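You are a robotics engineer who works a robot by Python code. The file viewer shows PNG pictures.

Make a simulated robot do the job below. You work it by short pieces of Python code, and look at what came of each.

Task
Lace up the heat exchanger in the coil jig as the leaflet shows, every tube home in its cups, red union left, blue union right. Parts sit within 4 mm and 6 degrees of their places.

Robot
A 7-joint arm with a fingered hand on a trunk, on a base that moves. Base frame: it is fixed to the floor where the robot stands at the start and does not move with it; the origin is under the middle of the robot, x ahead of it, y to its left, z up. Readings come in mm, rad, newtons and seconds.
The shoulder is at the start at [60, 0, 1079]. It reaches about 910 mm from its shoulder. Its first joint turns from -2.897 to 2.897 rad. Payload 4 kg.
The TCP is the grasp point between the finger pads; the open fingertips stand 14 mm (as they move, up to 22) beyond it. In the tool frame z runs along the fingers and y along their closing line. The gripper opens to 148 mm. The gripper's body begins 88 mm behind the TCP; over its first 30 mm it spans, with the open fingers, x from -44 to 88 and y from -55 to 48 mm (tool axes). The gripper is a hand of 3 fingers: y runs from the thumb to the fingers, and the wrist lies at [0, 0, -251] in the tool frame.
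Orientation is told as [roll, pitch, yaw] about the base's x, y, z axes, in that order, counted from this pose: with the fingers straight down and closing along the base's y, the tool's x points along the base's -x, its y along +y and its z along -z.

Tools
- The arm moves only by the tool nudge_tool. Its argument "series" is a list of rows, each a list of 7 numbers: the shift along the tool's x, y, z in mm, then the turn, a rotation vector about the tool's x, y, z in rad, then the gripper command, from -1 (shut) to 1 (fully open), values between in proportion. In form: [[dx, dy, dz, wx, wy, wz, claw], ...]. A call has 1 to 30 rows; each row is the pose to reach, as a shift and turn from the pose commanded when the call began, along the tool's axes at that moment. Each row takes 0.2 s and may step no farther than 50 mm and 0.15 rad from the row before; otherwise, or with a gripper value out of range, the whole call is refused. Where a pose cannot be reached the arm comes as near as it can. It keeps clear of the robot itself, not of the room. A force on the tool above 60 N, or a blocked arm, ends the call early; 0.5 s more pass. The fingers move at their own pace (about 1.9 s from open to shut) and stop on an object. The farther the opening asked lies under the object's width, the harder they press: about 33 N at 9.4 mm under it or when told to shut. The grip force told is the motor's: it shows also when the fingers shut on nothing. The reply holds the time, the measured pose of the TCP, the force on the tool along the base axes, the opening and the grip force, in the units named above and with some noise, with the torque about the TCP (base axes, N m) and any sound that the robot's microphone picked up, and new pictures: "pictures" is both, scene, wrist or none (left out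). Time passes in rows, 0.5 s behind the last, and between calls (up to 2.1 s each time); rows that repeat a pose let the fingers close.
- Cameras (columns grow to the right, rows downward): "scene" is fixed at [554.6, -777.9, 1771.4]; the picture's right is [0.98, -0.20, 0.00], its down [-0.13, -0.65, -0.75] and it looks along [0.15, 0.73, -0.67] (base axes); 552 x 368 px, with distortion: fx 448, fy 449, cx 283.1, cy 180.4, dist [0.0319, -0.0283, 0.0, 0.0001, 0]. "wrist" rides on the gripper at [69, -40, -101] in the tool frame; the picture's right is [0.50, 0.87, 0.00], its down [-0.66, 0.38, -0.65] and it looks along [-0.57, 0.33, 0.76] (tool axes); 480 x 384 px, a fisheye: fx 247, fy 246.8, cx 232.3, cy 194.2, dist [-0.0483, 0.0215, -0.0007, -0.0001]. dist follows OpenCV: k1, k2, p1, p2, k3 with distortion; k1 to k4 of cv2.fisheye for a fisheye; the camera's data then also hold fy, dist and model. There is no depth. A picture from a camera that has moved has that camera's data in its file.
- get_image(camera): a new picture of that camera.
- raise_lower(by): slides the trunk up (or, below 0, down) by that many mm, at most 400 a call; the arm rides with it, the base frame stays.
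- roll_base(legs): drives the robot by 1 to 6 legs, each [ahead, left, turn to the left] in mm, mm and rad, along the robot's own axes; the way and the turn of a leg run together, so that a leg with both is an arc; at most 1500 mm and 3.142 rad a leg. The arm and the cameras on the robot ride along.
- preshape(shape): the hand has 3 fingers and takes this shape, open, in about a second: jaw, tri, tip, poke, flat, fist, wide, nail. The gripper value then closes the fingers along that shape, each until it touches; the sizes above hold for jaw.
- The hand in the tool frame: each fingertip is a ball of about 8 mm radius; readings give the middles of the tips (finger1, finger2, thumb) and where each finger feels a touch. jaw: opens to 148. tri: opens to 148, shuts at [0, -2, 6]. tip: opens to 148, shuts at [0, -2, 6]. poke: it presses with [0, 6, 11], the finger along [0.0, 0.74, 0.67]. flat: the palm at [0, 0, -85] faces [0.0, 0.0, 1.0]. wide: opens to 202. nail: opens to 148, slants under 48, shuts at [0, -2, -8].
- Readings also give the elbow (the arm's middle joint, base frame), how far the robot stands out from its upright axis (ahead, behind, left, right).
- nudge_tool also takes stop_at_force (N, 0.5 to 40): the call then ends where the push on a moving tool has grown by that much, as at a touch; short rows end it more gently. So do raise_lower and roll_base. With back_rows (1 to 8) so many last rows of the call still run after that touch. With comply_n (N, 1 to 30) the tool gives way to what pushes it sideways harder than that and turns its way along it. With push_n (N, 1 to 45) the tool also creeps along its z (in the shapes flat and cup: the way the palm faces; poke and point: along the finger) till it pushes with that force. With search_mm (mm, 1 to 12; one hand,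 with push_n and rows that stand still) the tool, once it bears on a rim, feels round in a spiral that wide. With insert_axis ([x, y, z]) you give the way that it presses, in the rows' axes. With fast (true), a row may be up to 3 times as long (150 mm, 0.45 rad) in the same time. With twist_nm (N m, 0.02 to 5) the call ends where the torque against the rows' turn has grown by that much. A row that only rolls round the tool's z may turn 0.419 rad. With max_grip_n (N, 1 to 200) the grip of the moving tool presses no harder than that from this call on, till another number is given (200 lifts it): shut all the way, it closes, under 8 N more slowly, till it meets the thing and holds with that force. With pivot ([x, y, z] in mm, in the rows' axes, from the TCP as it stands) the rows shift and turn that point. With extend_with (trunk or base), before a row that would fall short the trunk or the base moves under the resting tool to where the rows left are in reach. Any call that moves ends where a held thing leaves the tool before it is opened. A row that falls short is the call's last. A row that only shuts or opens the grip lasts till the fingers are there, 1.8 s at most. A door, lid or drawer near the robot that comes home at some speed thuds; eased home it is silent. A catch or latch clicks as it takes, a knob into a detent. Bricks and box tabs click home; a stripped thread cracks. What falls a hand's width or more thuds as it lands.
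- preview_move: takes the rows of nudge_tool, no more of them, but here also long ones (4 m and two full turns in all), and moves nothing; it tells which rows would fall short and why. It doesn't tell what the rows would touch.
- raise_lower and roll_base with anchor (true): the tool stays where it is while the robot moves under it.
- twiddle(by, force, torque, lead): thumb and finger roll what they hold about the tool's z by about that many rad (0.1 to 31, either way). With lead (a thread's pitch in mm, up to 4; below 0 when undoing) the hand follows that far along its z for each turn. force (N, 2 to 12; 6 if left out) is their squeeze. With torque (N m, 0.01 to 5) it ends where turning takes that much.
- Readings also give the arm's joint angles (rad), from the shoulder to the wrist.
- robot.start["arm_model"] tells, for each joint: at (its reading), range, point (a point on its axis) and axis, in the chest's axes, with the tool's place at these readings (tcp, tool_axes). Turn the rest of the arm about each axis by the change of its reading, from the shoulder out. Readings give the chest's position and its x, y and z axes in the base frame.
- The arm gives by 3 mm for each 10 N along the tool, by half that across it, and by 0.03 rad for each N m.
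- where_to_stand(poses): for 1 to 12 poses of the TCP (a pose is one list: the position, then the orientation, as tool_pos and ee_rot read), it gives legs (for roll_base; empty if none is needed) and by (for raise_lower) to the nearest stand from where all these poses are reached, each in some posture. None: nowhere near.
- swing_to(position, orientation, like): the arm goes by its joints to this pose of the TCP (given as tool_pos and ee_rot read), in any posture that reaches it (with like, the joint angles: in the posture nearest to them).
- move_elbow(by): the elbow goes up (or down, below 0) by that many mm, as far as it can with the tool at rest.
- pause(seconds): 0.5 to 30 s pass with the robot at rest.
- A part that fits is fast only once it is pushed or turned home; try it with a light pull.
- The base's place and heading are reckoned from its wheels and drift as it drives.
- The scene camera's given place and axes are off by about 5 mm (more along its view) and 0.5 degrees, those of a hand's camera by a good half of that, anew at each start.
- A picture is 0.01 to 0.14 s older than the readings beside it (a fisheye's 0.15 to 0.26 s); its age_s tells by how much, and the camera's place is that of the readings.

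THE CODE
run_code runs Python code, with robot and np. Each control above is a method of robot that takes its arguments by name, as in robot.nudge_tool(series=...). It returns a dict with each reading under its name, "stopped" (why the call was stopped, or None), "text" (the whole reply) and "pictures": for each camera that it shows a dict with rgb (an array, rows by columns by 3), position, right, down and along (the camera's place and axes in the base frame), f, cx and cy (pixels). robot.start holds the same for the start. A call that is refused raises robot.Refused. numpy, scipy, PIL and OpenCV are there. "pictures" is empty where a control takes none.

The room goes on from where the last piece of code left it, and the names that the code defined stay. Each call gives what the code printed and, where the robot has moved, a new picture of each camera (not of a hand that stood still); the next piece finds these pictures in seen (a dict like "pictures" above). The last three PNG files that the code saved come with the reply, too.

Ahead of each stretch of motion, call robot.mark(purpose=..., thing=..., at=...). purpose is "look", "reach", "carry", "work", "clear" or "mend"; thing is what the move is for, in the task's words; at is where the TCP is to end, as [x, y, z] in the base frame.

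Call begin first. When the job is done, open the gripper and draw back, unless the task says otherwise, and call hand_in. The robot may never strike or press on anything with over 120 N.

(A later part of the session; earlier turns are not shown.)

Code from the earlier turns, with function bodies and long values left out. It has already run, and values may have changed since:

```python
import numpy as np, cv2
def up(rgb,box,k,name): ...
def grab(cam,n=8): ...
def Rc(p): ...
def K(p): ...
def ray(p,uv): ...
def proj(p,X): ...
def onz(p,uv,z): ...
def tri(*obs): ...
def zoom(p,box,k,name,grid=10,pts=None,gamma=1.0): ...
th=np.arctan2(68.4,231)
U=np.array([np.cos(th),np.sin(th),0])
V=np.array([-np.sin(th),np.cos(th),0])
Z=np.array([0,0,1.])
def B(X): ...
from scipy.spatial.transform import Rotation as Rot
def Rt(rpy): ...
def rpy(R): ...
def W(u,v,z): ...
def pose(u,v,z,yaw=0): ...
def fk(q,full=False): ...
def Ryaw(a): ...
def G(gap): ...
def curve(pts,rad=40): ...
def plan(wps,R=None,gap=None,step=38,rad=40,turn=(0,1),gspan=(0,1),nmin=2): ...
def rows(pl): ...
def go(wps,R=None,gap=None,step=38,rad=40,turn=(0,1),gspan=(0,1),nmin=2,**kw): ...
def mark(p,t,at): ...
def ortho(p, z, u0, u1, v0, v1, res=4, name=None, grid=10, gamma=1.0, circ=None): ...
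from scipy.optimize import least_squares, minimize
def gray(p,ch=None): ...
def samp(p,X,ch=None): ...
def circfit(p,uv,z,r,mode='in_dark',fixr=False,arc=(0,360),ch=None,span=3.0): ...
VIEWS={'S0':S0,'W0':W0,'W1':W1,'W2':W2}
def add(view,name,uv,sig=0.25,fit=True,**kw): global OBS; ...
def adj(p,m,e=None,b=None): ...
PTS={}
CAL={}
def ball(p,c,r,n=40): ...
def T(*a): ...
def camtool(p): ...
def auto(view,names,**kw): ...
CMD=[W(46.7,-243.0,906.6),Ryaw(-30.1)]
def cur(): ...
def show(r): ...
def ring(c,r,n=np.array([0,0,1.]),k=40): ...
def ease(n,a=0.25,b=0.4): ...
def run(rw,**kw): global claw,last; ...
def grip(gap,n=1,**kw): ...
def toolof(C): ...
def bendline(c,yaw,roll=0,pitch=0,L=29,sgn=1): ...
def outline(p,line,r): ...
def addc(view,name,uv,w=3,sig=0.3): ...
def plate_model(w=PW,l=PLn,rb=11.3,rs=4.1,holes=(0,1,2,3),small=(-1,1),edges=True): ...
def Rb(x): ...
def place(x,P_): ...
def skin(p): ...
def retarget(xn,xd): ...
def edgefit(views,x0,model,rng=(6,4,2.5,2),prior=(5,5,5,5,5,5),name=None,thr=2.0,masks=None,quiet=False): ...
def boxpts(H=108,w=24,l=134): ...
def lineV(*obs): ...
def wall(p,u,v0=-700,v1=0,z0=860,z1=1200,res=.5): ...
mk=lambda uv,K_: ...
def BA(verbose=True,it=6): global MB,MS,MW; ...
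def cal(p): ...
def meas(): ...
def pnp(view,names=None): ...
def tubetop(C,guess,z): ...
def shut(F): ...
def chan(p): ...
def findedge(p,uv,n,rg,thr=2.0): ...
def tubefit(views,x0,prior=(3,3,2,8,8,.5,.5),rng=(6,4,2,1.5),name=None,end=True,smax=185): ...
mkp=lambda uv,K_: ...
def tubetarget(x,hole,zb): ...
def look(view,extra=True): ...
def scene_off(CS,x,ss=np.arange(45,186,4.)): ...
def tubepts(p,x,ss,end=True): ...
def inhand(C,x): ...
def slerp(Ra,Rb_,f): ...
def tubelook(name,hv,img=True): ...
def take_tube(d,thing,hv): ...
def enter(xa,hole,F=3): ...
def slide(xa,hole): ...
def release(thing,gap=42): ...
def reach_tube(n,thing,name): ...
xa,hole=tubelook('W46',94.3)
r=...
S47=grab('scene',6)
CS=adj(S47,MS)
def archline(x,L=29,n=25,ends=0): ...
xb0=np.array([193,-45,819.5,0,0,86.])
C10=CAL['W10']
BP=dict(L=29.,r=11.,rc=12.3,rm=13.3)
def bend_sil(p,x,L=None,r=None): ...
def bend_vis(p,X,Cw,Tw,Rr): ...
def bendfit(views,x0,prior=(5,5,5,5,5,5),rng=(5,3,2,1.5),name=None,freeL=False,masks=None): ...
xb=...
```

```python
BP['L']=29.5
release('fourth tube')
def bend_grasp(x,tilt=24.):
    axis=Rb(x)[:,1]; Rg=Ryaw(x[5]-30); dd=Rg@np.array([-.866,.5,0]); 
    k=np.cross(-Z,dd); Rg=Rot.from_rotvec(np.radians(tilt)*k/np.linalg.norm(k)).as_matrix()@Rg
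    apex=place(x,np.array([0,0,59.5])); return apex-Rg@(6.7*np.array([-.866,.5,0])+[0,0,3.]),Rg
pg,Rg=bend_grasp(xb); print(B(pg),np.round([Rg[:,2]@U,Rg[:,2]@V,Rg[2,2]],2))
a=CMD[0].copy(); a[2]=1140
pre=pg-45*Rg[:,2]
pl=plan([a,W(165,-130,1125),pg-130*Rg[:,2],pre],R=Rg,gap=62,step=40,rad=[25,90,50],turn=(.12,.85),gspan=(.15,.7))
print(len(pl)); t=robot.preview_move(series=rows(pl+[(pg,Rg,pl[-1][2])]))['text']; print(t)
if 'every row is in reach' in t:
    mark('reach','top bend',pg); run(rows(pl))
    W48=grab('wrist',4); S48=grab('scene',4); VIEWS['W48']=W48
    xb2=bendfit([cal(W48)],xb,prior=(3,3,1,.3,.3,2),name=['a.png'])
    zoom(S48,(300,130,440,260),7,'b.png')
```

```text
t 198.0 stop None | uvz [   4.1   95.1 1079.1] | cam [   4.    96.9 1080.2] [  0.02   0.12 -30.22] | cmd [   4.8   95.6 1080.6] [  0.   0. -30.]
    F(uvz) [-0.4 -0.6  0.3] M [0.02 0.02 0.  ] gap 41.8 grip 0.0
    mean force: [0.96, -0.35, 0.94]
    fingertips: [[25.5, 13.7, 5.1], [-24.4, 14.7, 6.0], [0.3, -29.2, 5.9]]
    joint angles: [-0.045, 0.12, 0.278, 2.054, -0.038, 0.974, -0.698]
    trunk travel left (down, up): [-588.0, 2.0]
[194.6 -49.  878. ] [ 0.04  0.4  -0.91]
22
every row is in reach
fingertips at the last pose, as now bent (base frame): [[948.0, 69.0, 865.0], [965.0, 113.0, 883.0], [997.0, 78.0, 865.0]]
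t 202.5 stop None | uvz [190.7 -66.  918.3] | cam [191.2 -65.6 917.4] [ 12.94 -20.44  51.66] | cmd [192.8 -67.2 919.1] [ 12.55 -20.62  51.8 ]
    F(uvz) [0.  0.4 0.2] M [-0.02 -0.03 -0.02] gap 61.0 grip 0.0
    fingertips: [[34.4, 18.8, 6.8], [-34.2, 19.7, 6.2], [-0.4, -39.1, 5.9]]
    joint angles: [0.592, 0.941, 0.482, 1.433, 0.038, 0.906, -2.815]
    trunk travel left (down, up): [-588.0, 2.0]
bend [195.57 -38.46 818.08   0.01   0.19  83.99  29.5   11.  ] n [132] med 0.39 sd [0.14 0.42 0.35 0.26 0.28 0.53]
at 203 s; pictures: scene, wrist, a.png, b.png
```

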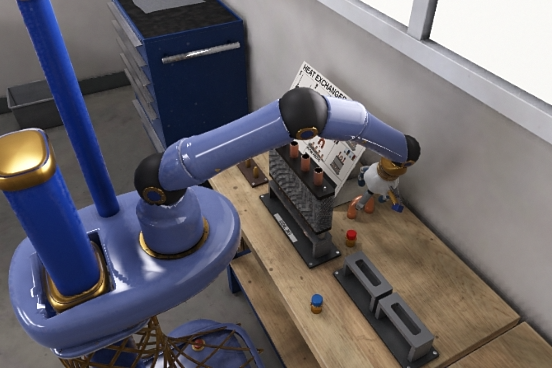

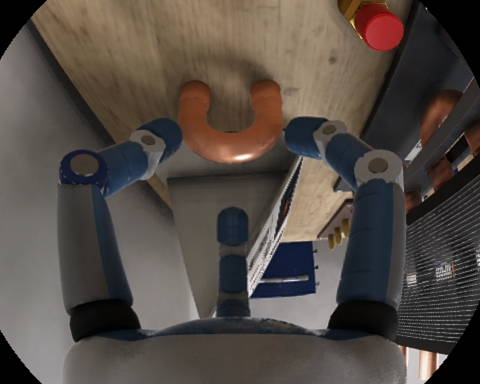

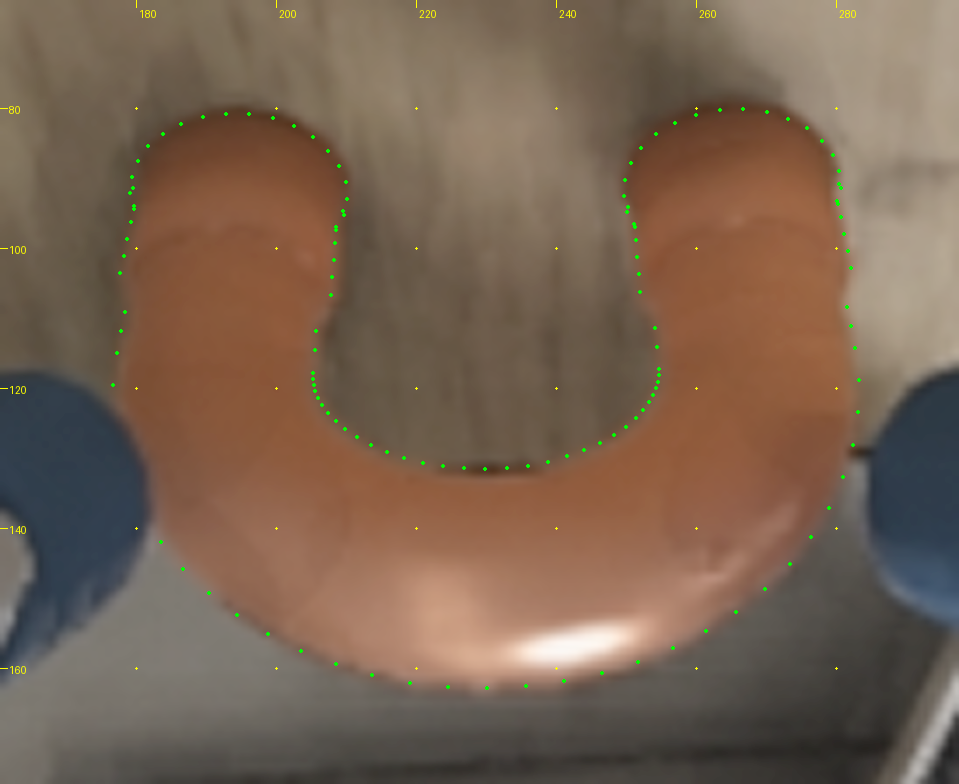

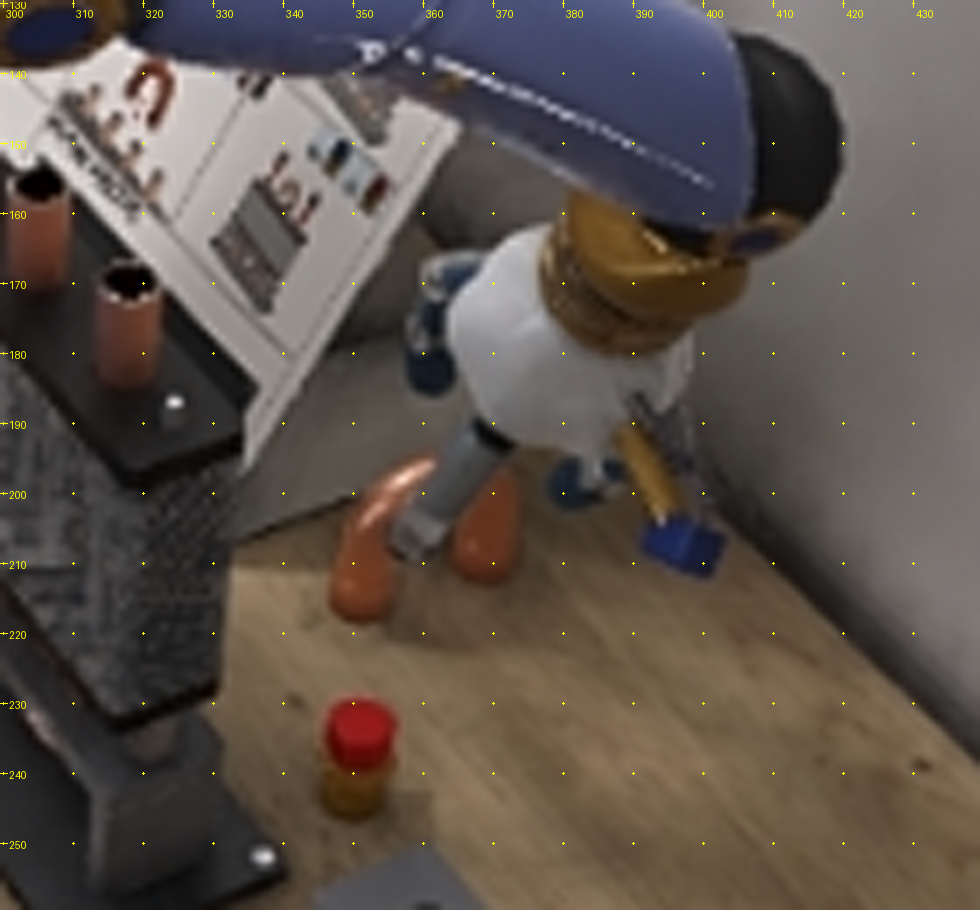

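```python
r=go([W(196.2,-48.3,879)],R=Rg,step=10,stop_at_force=4)
if not r['stopped']:
    r=shut(16)
W49=grab('wrist',4); S49=grab('scene',4)
xb3=bendfit([cal(W49)],xb2,prior=(3,3,2,3,3,3),name=['a.png'])
zoom(S49,(300,130,440,260),7,'b.png')
```

```text
t 204.8 stop None | uvz [193.3 -48.8 876.2] | cam [193.7 -47.5 876.1] [ 12.85 -20.43  51.63] | cmd [196.2 -48.3 879. ] [ 12.55 -20.62  51.8 ]
    F(uvz) [ 0.1 -1.2  0.3] M [-0.02  0.03 -0.01] gap 61.0 grip 0.1
    fingertips: [[34.4, 18.8, 6.8], [-34.2, 19.7, 6.2], [-0.4, -39.1, 5.9]]
    joint angles: [0.555, 1.016, 0.471, 1.436, 0.023, 0.824, -2.805]
    trunk travel left (down, up): [-588.0, 2.0]
t 206.5 stop None | uvz [193.3 -48.9 876.1] | cam [193.7 -47.5 876. ] [ 12.82 -20.41  51.62] | cmd [196.2 -48.3 879. ] [ 12.55 -20.62  51.8 ]
    F(uvz) [ 0.4 -0.4  0.3] M [-0.03 -0.03  0.05] gap 19.9 grip 0.0
    mean force: [-0.1, -0.09, -0.1]
    fingertips: [[15.6, 7.4, 6.1], [-24.3, 13.5, 6.8], [0.0, -15.7, 6.3]]
    touch: [[9.7, 12.3, 7.2], [-20.0, 11.1, 3.7], [-6.7, -15.6, 5.9]]
    joint angles: [0.555, 1.016, 0.471, 1.436, 0.023, 0.822, -2.805]
    trunk travel left (down, up): [-588.0, 2.0]
t 207.2 stop None | uvz [193.4 -48.9 876. ] | cam [193.8 -47.6 875.9] [ 12.82 -20.41  51.62] | cmd [196.2 -48.3 879. ] [ 12.55 -20.62  51.8 ]
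    F(uvz) [ 0.1 -0.6  0.6] M [-0.02 -0.   -0.01] gap 7.5 grip 12.3
    mean force: [0.1, -0.02, 0.05]
    fingertips: [[7.1, 3.9, 6.8], [-24.8, 15.1, 6.6], [0.1, -8.7, 6.0]]
    touch: [-, [-19.8, 12.8, 4.4], [-2.5, -5.2, 4.9]]
    joint angles: [0.555, 1.016, 0.471, 1.436, 0.023, 0.822, -2.805]
    trunk travel left (down, up): [-588.0, 2.0]
bend [195.36 -35.32 818.92  -0.5    2.6   84.03  29.5   11.  ] n [107] med 0.47 sd [0.13 0.35 0.3  0.48 0.77 0.68]
at 207 s; pictures: scene, wrist, a.png, b.png
```

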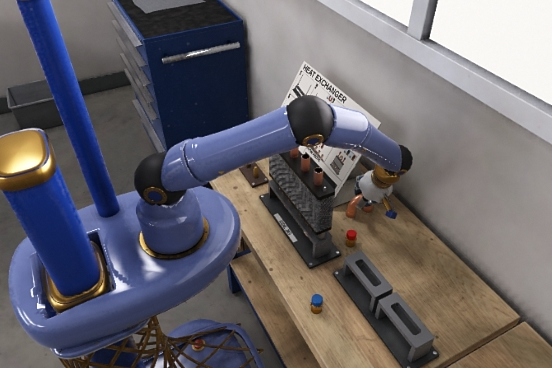

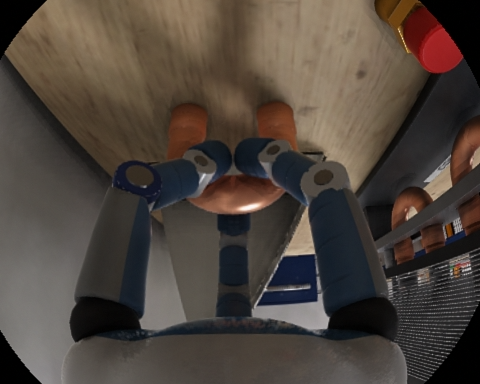

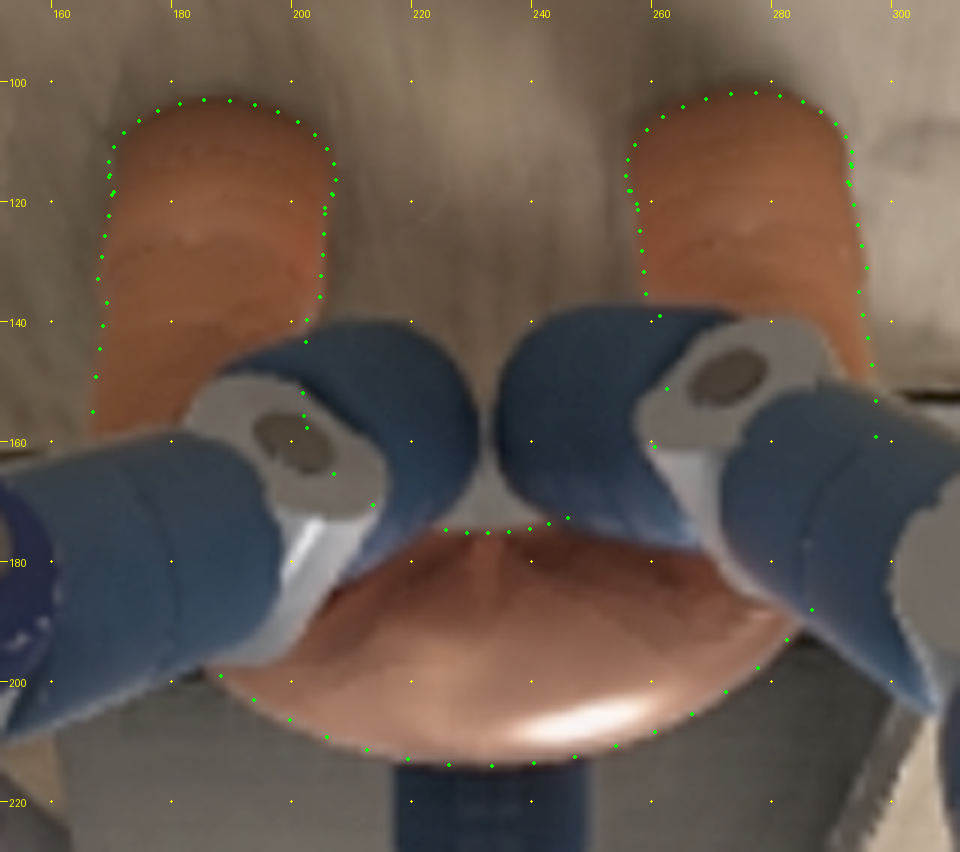

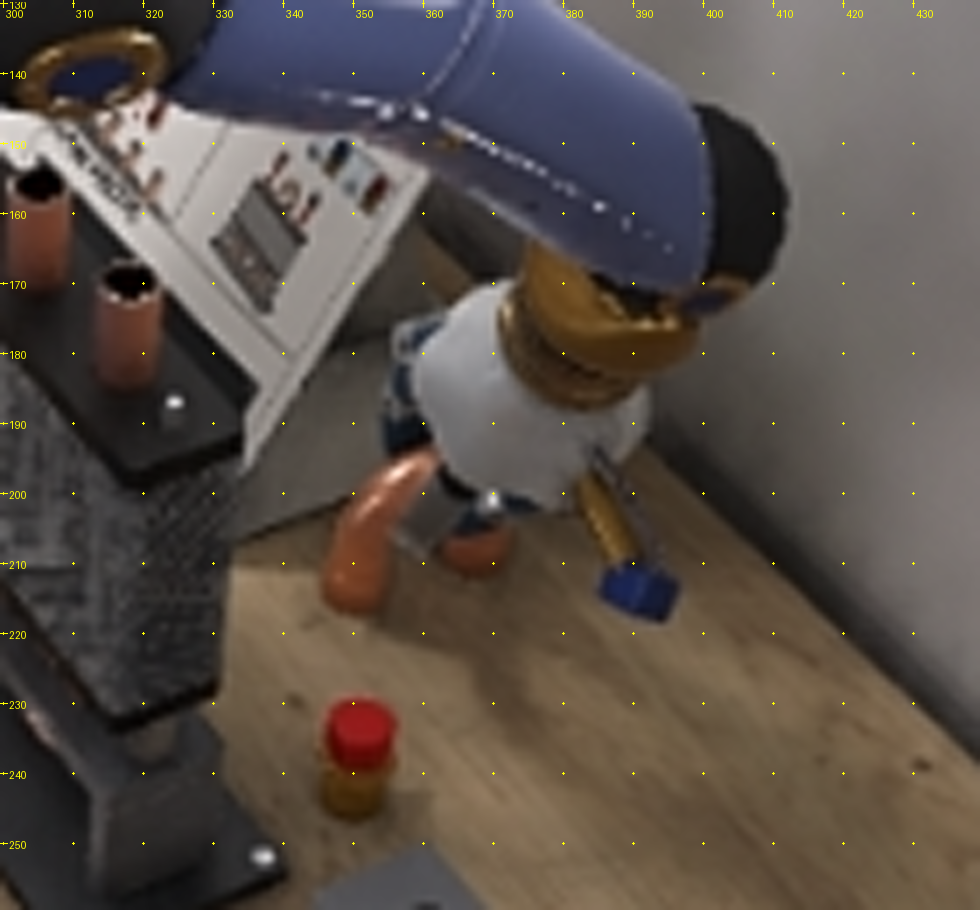

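```python
r=run([[0,0,0,0,0,0,-1.]],max_grip_n=20)
mark('carry','top bend',W(0,4.3,1132))
r=go([CMD[0]+[0,0,22]-3*V],step=7)
W50=grab('wrist',4); S50=grab('scene',4)
x0=xb3.copy(); x0[2]+=meas()[0][2]-876; x0[1]-=3
xb4=bendfit([cal(W50)],x0,prior=(3,3,3,5,5,5),rng=(7,5,3,2,1.5),name=['a.png'])
zoom(S50,(300,130,440,260),7,'b.png')
```

```text
t 207.9 stop None | uvz [193.4 -48.9 876. ] | cam [193.8 -47.6 876. ] [ 12.83 -20.42  51.62] | cmd [196.2 -48.3 879. ] [ 12.55 -20.62  51.8 ]
    F(uvz) [-0.1  0.3 -0.2] M [-0.03 -0.02 -0.01] gap 7.2 grip 15.1
    mean force: [0.23, -0.32, -0.15]
    fingertips: [[2.7, 4.5, 5.0], [-9.0, 4.7, 0.0], [0.2, -4.7, 4.0]]
    joint angles: [0.555, 1.016, 0.471, 1.436, 0.023, 0.822, -2.805]
    trunk travel left (down, up): [-588.0, 2.0]
t 209.3 stop None | uvz [193.6 -51.5 898.1] | cam [194.1 -50.7 899.9] [ 12.69 -20.46  51.58] | cmd [196.2 -51.3 901. ] [ 12.55 -20.62  51.8 ]
    F(uvz) [ 0.   0.1 -1.9] M [-0.06  0.02 -0.02] gap 4.5 grip 19.6
    fingertips: [[2.9, 5.8, 5.0], [-8.0, 4.1, -0.8], [-0.2, -4.3, 3.7]]
    touch: [-, -, [-8.4, -14.4, -15.0]]
    joint angles: [0.565, 0.974, 0.482, 1.438, 0.026, 0.862, -2.794]
    trunk travel left (down, up): [-588.0, 2.0]
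bend [195.63 -37.26 843.07   3.34   0.37  87.76  29.5   11.  ] n [55] med 0.57 sd [0.25 1.06 0.47 0.57 1.55 1.34]
at 209 s; pictures: scene, wrist, a.png, b.png
```

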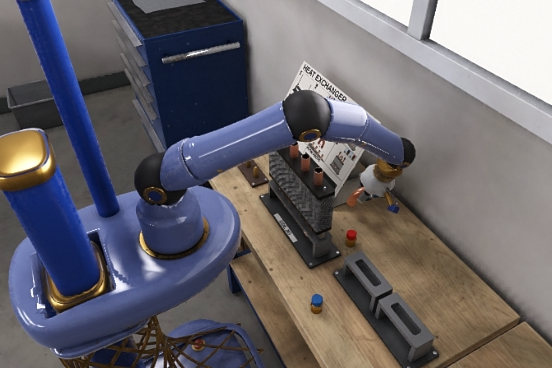

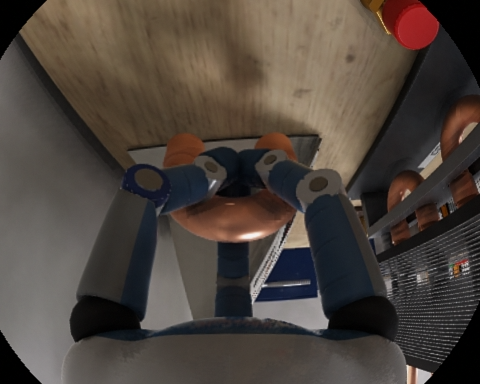

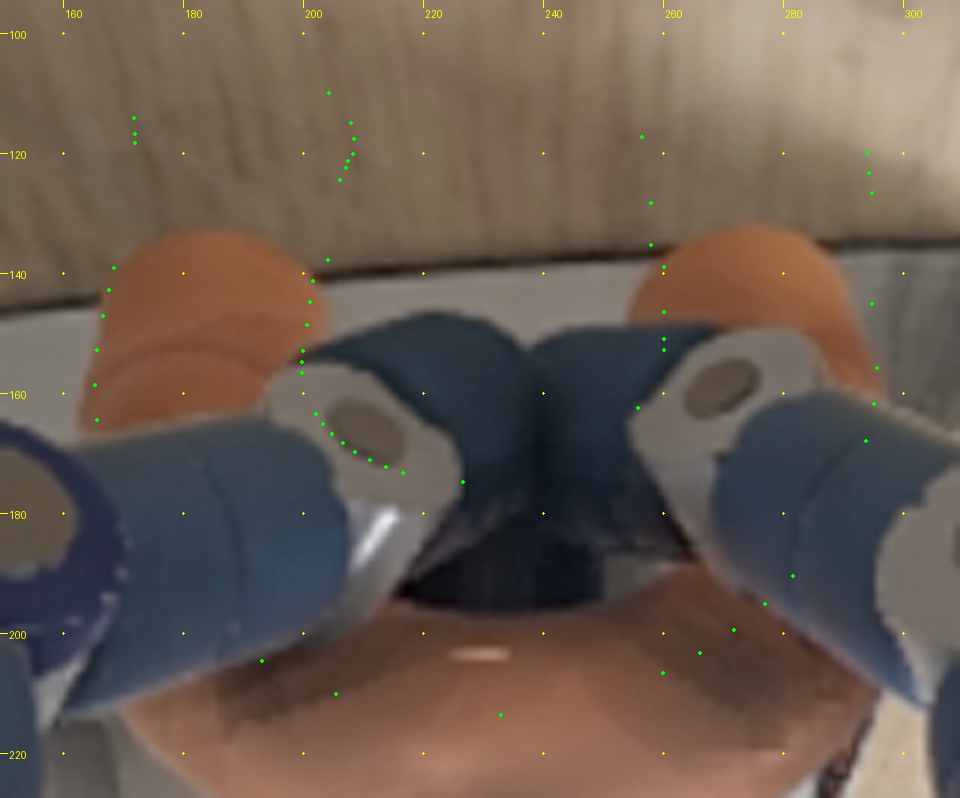

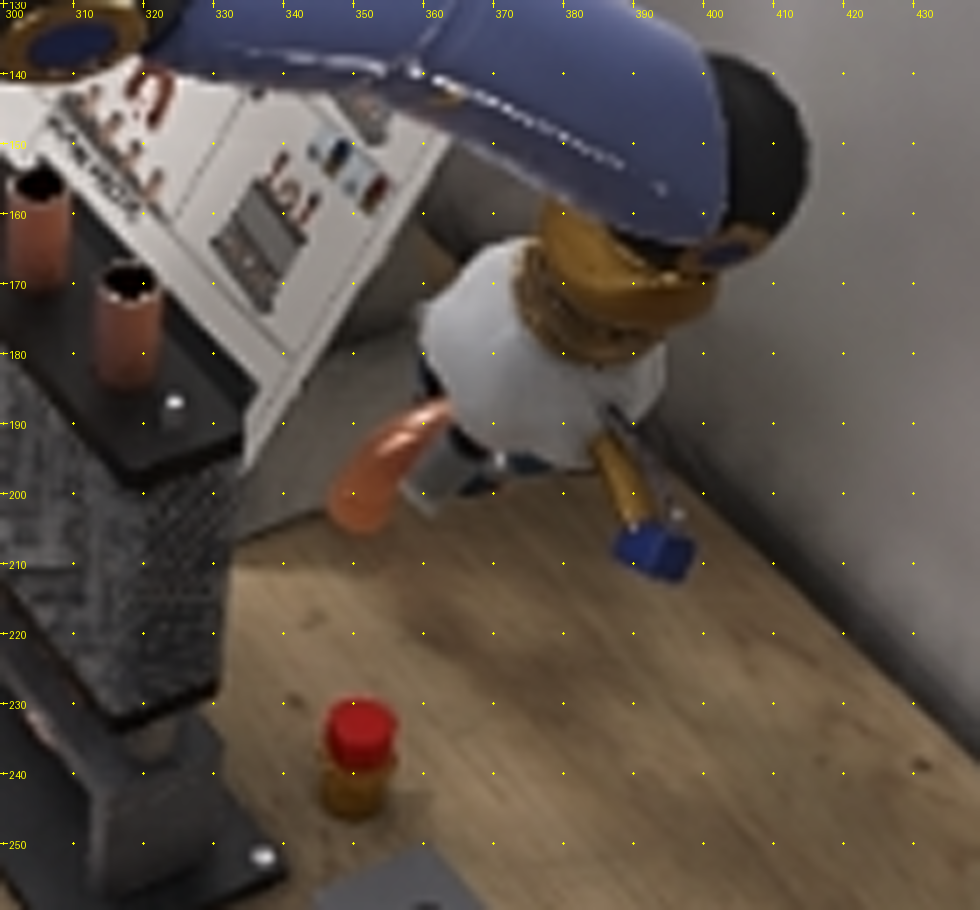

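```python
def skin(p):
    a=cv2.GaussianBlur(p['rgb'],(0,0),0.7).astype(float); m=(a[...,2]>a[...,0]*1.25+3)
    return cv2.dilate(m.astype(np.uint8),np.ones((5,5),np.uint8))>0
C50=cal(W50); CS=adj(S50,MS); pt,Rt_=toolof(C50)
def from_apex(apex,rx,ry,rz):
    x=np.r_[0,0,0,rx,ry,rz]; x[:3]=B(apex-Rb(x)@np.array([0,0,59.5])); return x
def copper(p):
    a=cv2.GaussianBlur(p['rgb'],(0,0),0.6).astype(float); return (a[...,0]>1.32*a[...,1])&(a[...,0]>50)
def near_copper(p):
    m=cv2.dilate(copper(p).astype(np.uint8),np.ones((7,7),np.uint8))>0; h,w_=m.shape
    return lambda uv: m[np.clip(uv[:,1].round().astype(int),0,h-1),np.clip(uv[:,0].round().astype(int),0,w_-1)]
zoom(W50,(140,110,330,260),6,'c.png',grid=10,gamma=0.7)
# rough pose from picked points: mouth edges nearest the picture's top, and the arch's crest
def rough(C,pk,x0):
    def f(x):
        r=[]
        for sg,uv in zip((-30,30),pk[:2]):
            a=np.linspace(0,2*np.pi,120); q=proj(C,place(x,np.c_[13.3*np.cos(a),sg+13.3*np.sin(a),0*a])); w=np.exp(-(q[:,1]-q[:,1].min())/.5); r+=[(q[:,0]*w).sum()/w.sum()-uv[0],q[:,1].min()-uv[1]]
        q=ball(C,place(x,np.array([0,0,59.5])),11,120); r+=[q[:,0].mean()-pk[2][0],q[:,1].max()-pk[2][1],q[:,1].min()-pk[2][2]]
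        return np.r_[r,(x-x0)/np.array([30,30,30,10,20,10])]
    return least_squares(f,x0).x
x0=from_apex(pt+Rt_@(8*np.array([-.866,.5,0])+[0,0,-16]),0,0,84)
xr=rough(C50,[(185,132.5),(275,131.7),(233,242.5,196.5)],x0); print(xr.round(1))
xb4=bendfit([C50,CS],xr,prior=(3,3,3,5,5,5),rng=(4,3,2,1.5),name=['a.png','b.png'],masks=[near_copper(C50),near_copper(CS)])
ap=Rt_.T@(place(xb4,np.array([0,0,59.5]))-pt); print('apex in tool',ap.round(1),ap@np.array([-.866,.5,0]))
```

```text
[198.2 -28.9 864.8  -1.4 -18.5  83. ]
bend [198.4  -29.73 865.88  -2.27 -19.2   82.16  29.5   11.  ] n [78, 74] med 0.5 sd [0.18 0.35 0.32 0.4  0.49 0.39]
apex in tool [ -8.8   6.2 -19.4] 10.6939031693439
at 209 s; pictures: c.png, a.png, b.png
```

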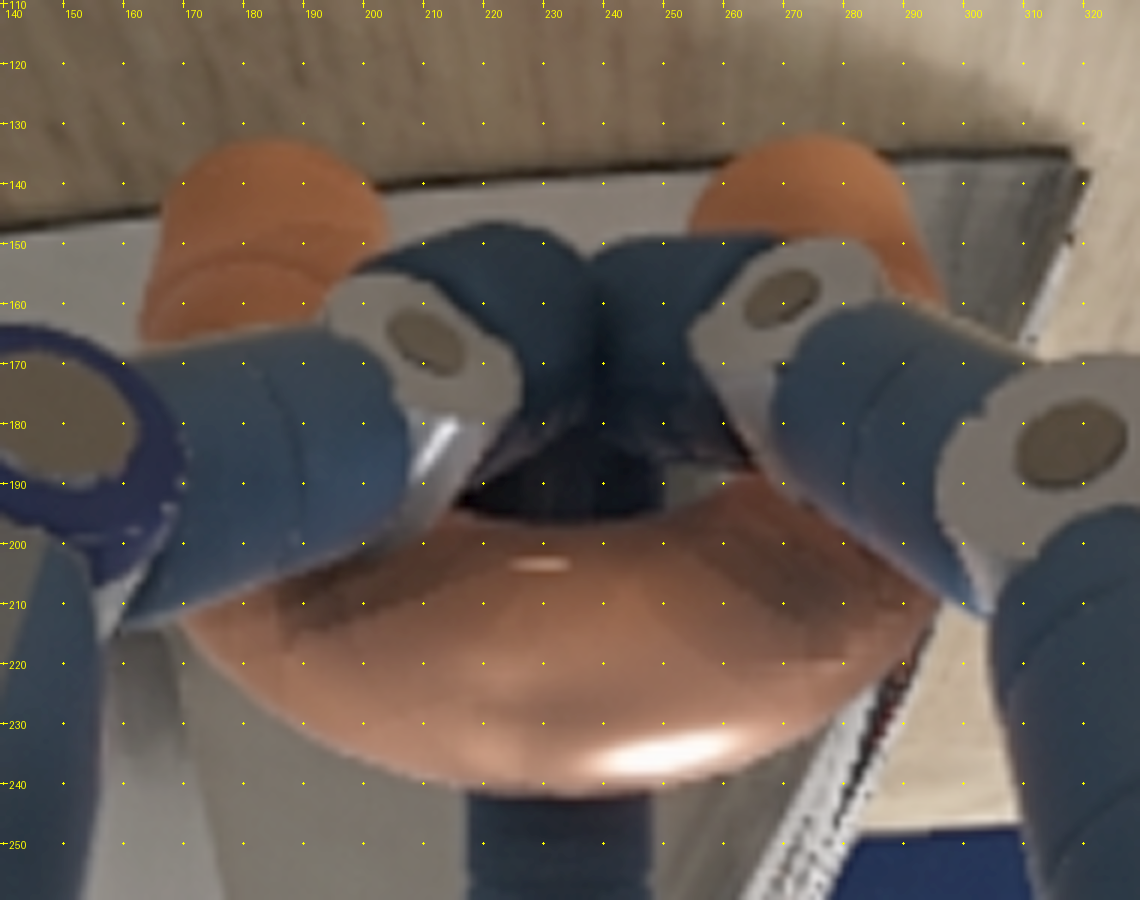

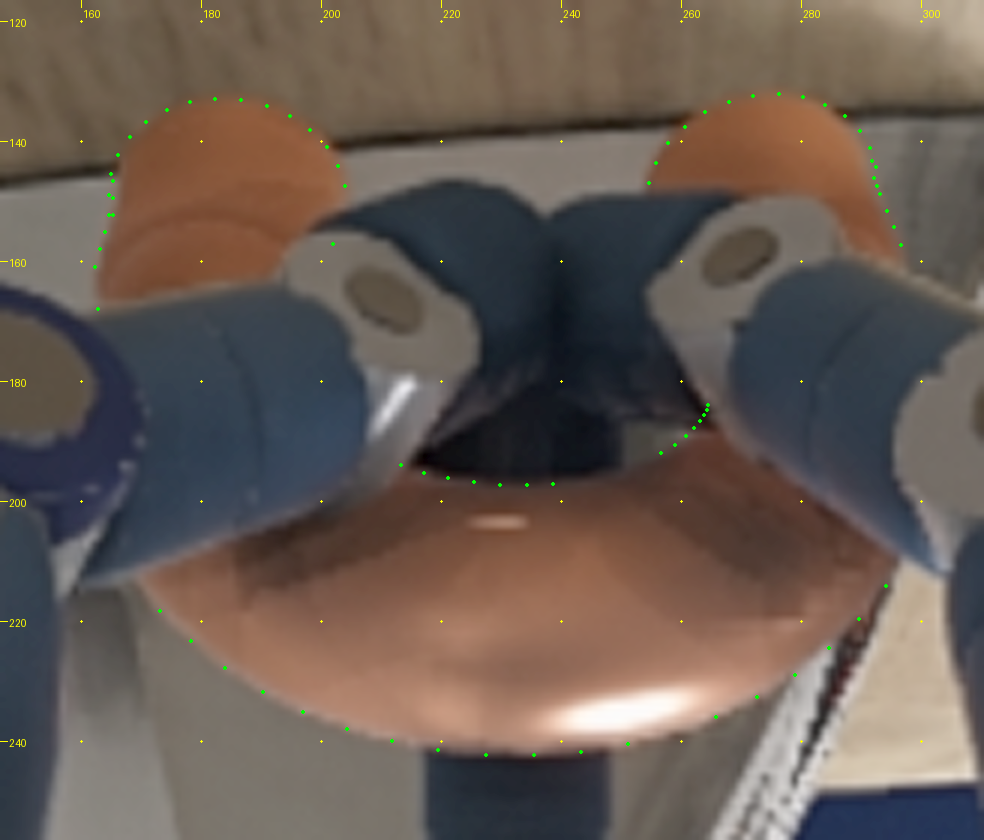

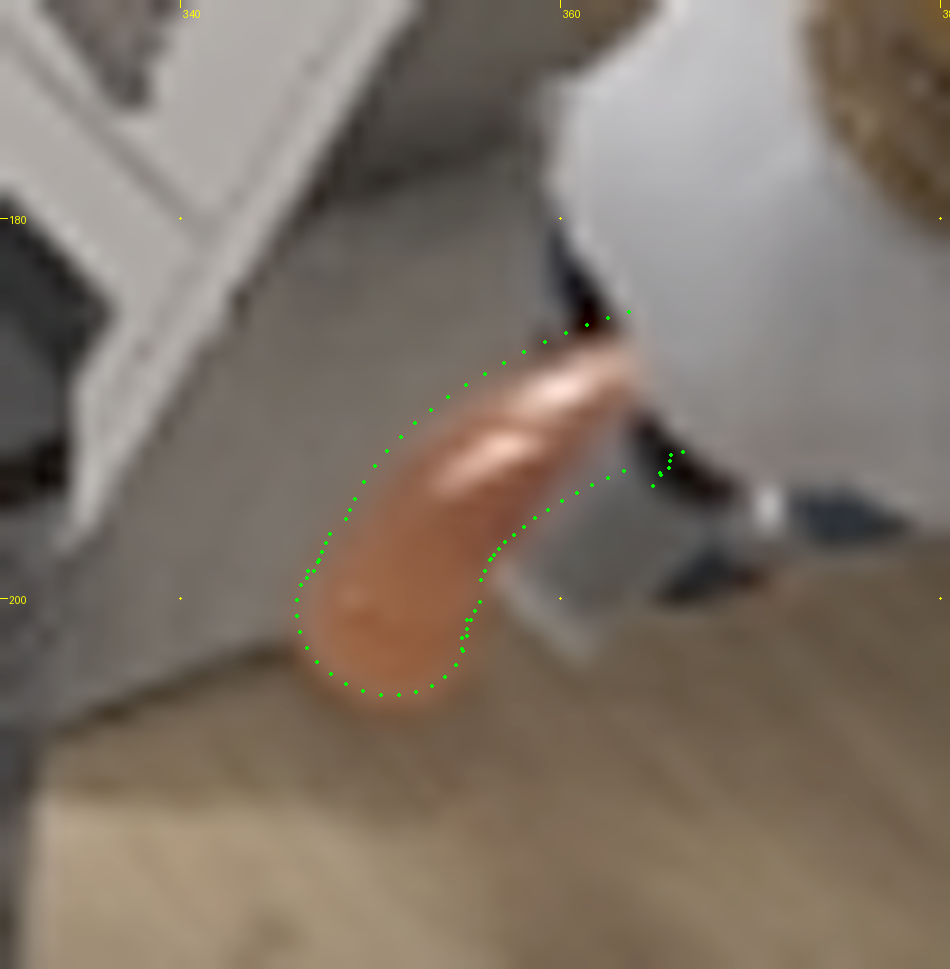

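```python
print(CMD)
p=grab('wrist',3); s=grab('scene',3)
from PIL import Image
Image.fromarray(p['rgb'].astype('uint8')).resize((960,768),Image.LANCZOS).save('w.png')
Image.fromarray(s['rgb'].astype('uint8')).resize((1104,736),Image.LANCZOS).save('s.png')
```

```text
[array([974.69107675,  83.81593489, 901.        ]), array([[-0.34607465, -0.93522361, -0.07476051],
       [-0.86957354,  0.28982115,  0.39980691],
       [-0.35224168,  0.2033728 , -0.91354546]])]
at 209 s; pictures: w.png, s.png
```

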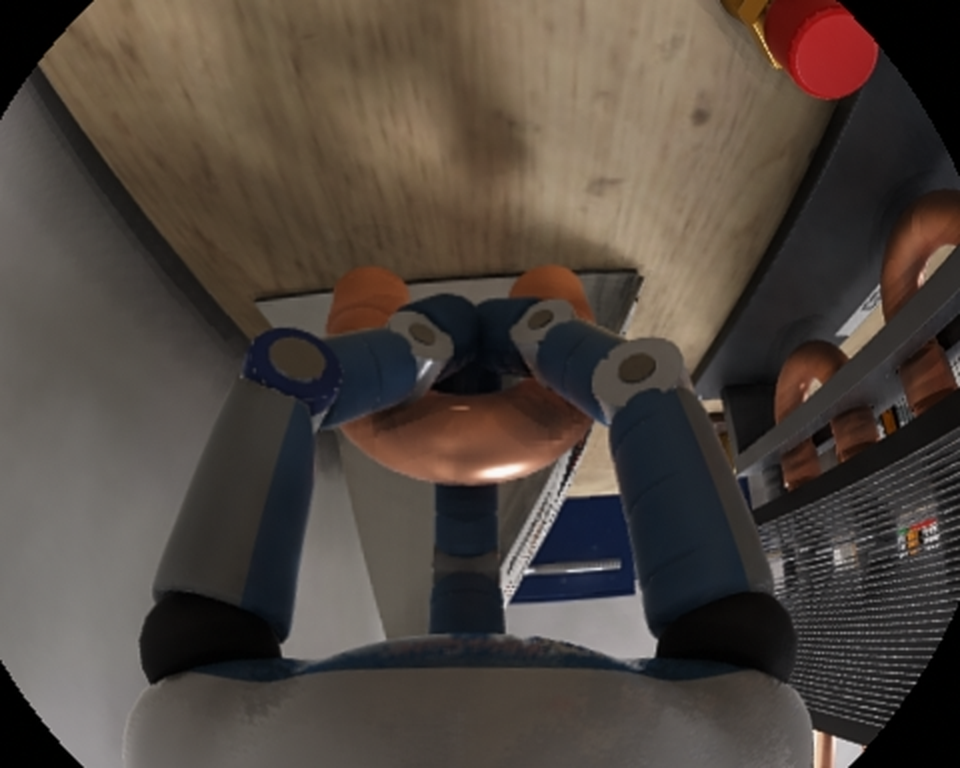

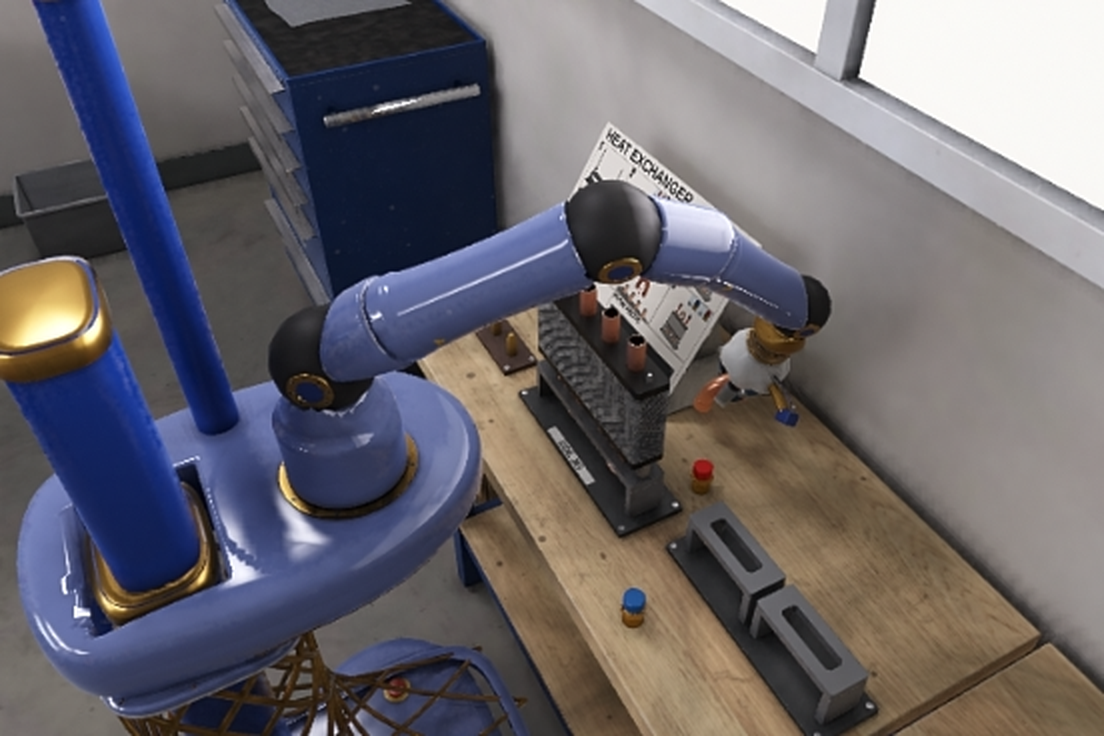

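```python
pt,Rt_=retarget(xb4,np.array([6.5,4.3,1116,0,0,0.]))
print(B(pt),np.degrees(rpy(Rt_))-[0,0,np.degrees(th)], Rt_[:,2])
pl=plan([W(188,-72,975),W(140,-62,1150),pt+[0,0,14],],R=Rt_,step=34,rad=70,turn=(0.12,0.92))
pl=plan([W(188,-72,975),W(130,-60,1165),pt],R=Rt_,step=34,rad=70,turn=(0.12,0.92))
p0,R0=cur()
Xb=place(xb4,np.array([[0,30,0],[0,-30,0.]])); Xt=(Xb-p0)@R0
for p,R,g in pl: print(B(p).round(0),[B(p+R@x).round(0) for x in Xt], B(p+R@np.array([69,-40,-101])).round(0))
print(robot.preview_move(series=rows(pl))['text'])
```

```text
[  -2.4    1.9 1156.2] [  4.95960706  -2.76545833 -28.41325761] [ 0.06488582  0.07466228 -0.99509566]
[195. -54. 910.] [array([168., -28., 874.]), array([227., -37., 876.])] [ 184. -167.  970.]
[193. -58. 925.] [array([166., -32., 889.]), array([225., -40., 891.])] [ 182. -171.  985.]
[190. -62. 946.] [array([163., -36., 910.]), array([222., -45., 912.])] [ 178. -176. 1006.]
[185. -66. 974.] [array([160., -38., 938.]), array([218., -54., 939.])] [ 162. -176. 1036.]
[ 178.  -68. 1004.] [array([156., -37., 968.]), array([211., -61., 967.])] [ 142. -173. 1069.]
[ 170.  -68. 1033.] [array([151., -35., 997.]), array([203., -66., 996.])] [ 122. -166. 1102.]
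[ 161.  -66. 1062.] [array([ 146.,  -32., 1026.]), array([ 193.,  -69., 1024.])] [ 103. -156. 1134.]
[ 152.  -65. 1091.] [array([ 141.,  -29., 1055.]), array([ 182.,  -72., 1052.])] [  85. -144. 1166.]
[ 142.  -62. 1120.] [array([ 134.,  -26., 1083.]), array([ 169.,  -74., 1080.])] [  67. -130. 1198.]
[ 124.  -56. 1143.] [array([ 120.,  -19., 1106.]), array([ 148.,  -72., 1103.])] [  43. -112. 1226.]
[ 100.  -45. 1157.] [array([  99.,   -9., 1119.]), array([ 120.,  -66., 1117.])] [  14.  -89. 1243.]
[  73.  -33. 1161.] [array([  76.,    2., 1122.]), array([  90.,  -57., 1120.])] [ -15.  -64. 1250.]
[  50.  -23. 1160.] [array([  56.,   11., 1120.]), array([  63.,  -48., 1119.])] [ -38.  -42. 1251.]
[  32.  -14. 1158.] [array([  41.,   18., 1118.]), array([  42.,  -42., 1118.])] [ -56.  -25. 1252.]
[  18.   -8. 1158.] [array([  27.,   25., 1117.]), array([  27.,  -35., 1117.])] [ -70.  -16. 1251.]
[   8.   -3. 1157.] [array([  17.,   29., 1117.]), array([  17.,  -31., 1117.])] [ -80.  -11. 1251.]
[   2.   -0. 1156.] [array([  11.,   32., 1116.]), array([  11.,  -28., 1116.])] [ -86.   -8. 1250.]
[  -2.    2. 1156.] [array([   7.,   34., 1116.]), array([   7.,  -26., 1116.])] [ -89.   -6. 1250.]
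[  -2.    2. 1156.] [array([   6.,   34., 1116.]), array([   6.,  -26., 1116.])] [ -90.   -6. 1250.]
every row is in reach
fingertips at the last pose, as now bent (base frame): [[767.0, 84.0, 1150.0], [777.0, 80.0, 1156.0], [768.0, 74.0, 1151.0]]
at 209 s; pictures: scene, wrist
```

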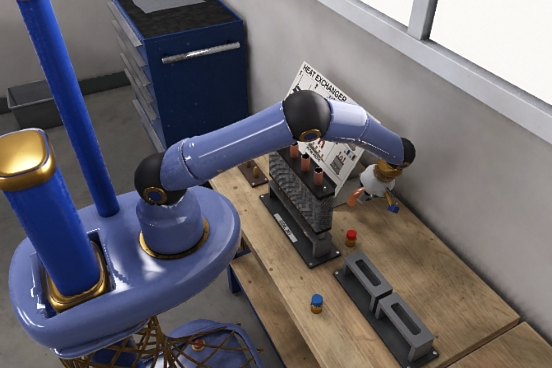

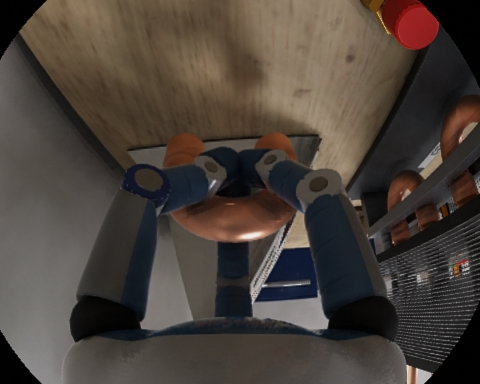

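```python
mark('carry','top bend',pt+[0,0,-43])
pl=plan([W(188,-72,975),W(130,-60,1165),pt],R=Rt_,step=30,rad=70,turn=(0.12,0.92))
rw=rows(pl); print(len(rw))
r=run(rw+[rw[-1]])
VIEWS['W51']=grab('wrist',6); VIEWS['S51']=grab('scene',6)
zoom(VIEWS['W51'],(100,40,380,280),4,'w.png',grid=20,gamma=0.8)
zoom(VIEWS['S51'],(250,80,370,200),8,'s.png',grid=10,gamma=0.8)
```

```text
20
t 213.6 stop None | uvz [  -3.6    0.9 1155.9] | cam [  -3.6    3.6 1154.5] [-19.73  -0.54 -98.25] | cmd [  -2.4    1.9 1156.2] [-19.32  -0.59 -98.17]
    F(uvz) [ 0.2  0.2 -0.7] M [ 0.01 -0.01  0.01] gap 4.5 grip 19.9
    fingertips: [[2.9, 5.8, 5.0], [-8.0, 4.1, -0.8], [0.3, -3.4, 3.8]]
    touch: [-, -, [-7.9, -14.2, -16.1]]
    joint angles: [0.347, -0.101, 0.328, 2.047, 0.099, 1.114, -1.131]
    trunk travel left (down, up): [-588.0, 2.0]
at 214 s; pictures: scene, wrist, w.png, s.png
```

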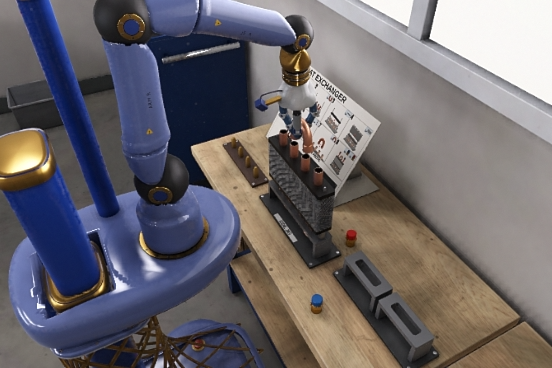

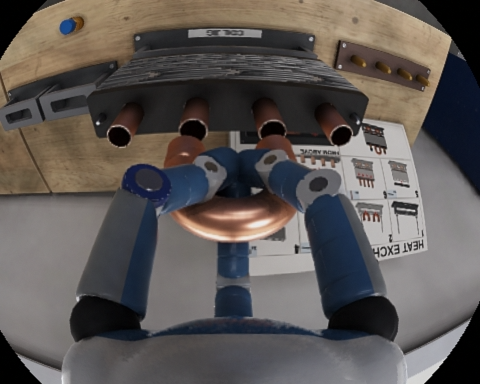

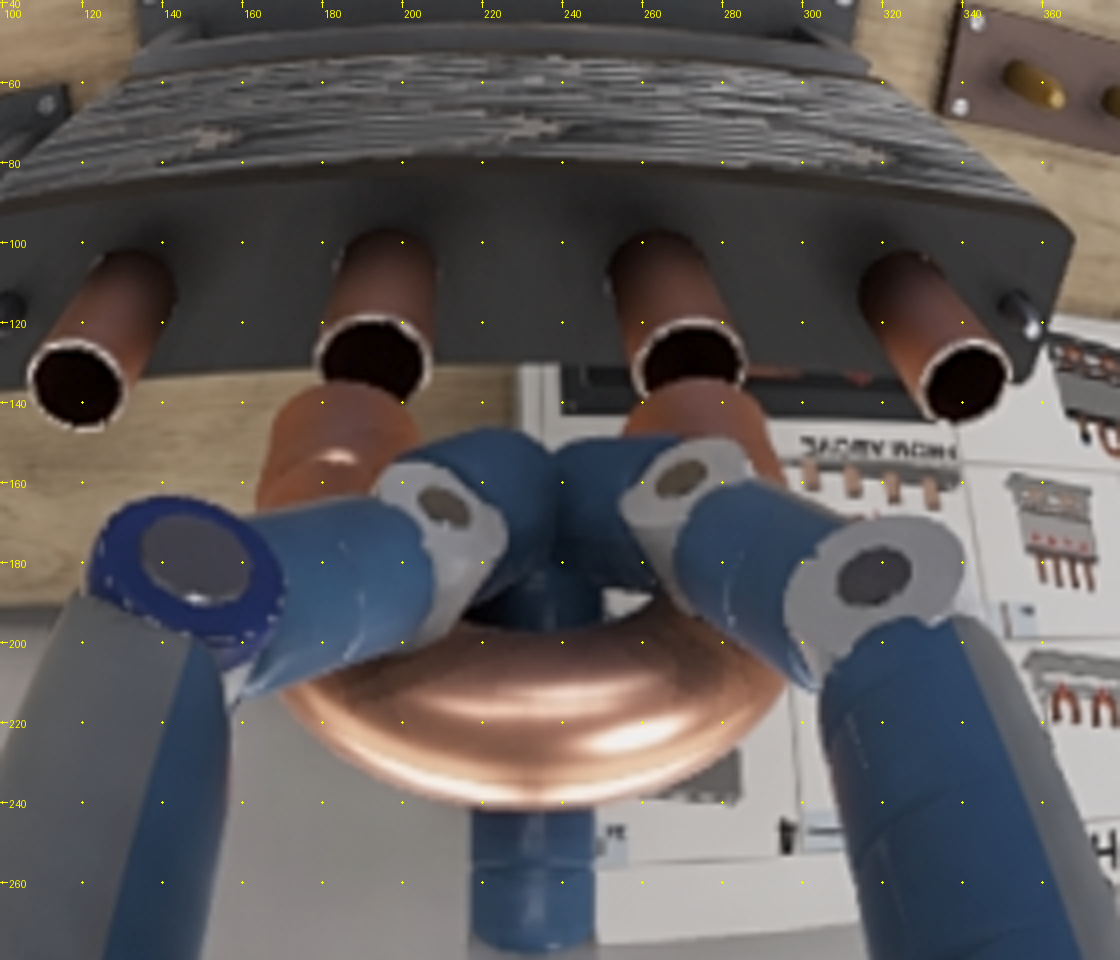

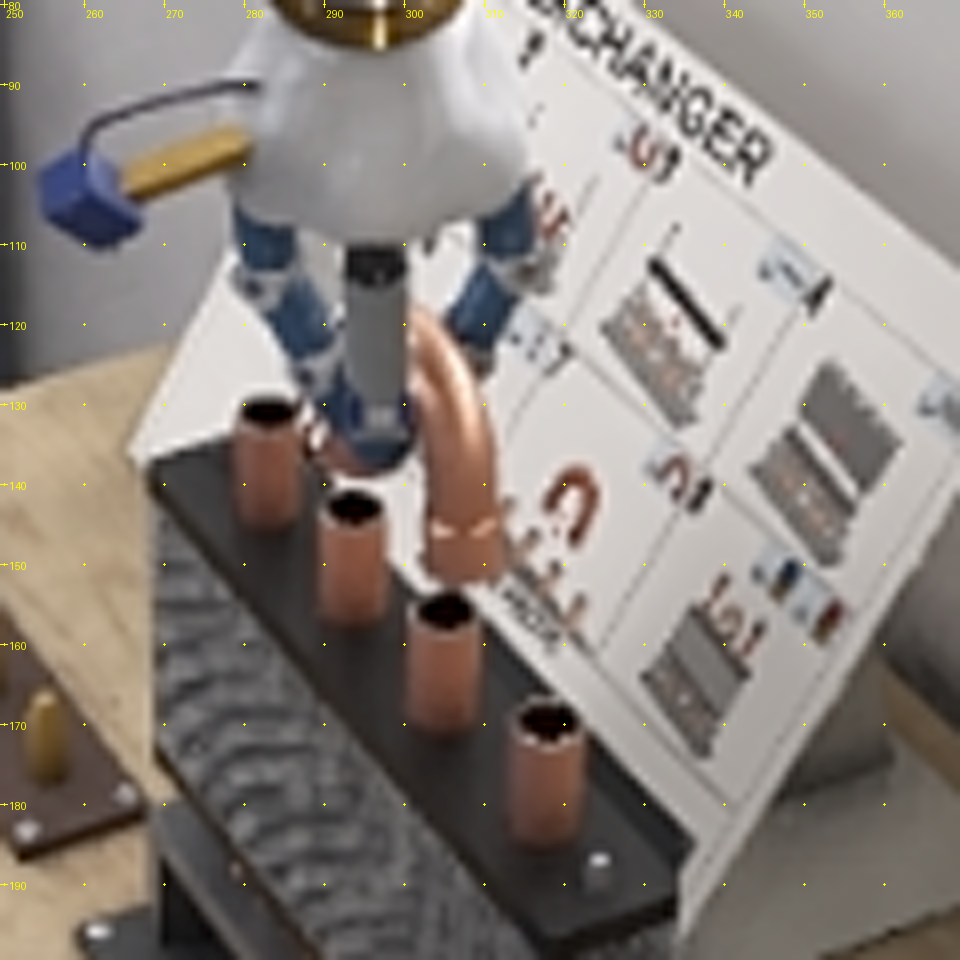

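```python
C=look('W51'); print('tool by cam',B(toolof(C)[0]))
Sc=adj(VIEWS['S51'],MS)
tops=[]
for v in (94.3,34.3,-25.7,-85.7):
    tops.append(tubetop(C,W(6.5,v,1089.7),1089.7))
print(BP)
zoom(VIEWS['W51'],(95,95,365,160),5,'w.png',grid=10,gamma=0.8,pts=np.concatenate([proj(C,W(6.5,v,1089.7)+11*np.c_[np.cos(np.linspace(0,6.28,24)),np.sin(np.linspace(0,6.28,24)),np.zeros(24)]) for v in (94.3,34.3,-25.7,-85.7)]))
zoom(VIEWS['S51'],(270,110,330,190),12,'s.png',grid=10,gamma=0.8,pts=np.concatenate([proj(Sc,W(6.5,v,z)+11*np.c_[np.cos(np.linspace(0,6.28,16)),np.sin(np.linspace(0,6.28,16)),np.zeros(16)]) for v in (94.3,34.3,-25.7,-85.7) for z in (1089.7,1052)]))
```

```text
W51 tool by picture [  -1.9    1.2 1155. ] [-19.65  -0.61 -98.38] given [  -3.6    3.6 1154.5] res 0.14
tool by cam [  -1.9    1.2 1155. ]
top [   9.4   95.7 1089.7] r 9.65 q 8.2
top [   8.9   35.4 1089.7] r 9.65 q 4.7
top [   8.   -25.2 1089.7] r 9.74 q 5.3
top [   8.6  -85.8 1089.7] r 9.65 q 8.0
{'L': 29.5, 'r': 11.0, 'rc': 12.3, 'rm': 13.3}
at 214 s; pictures: w.png, s.png
```

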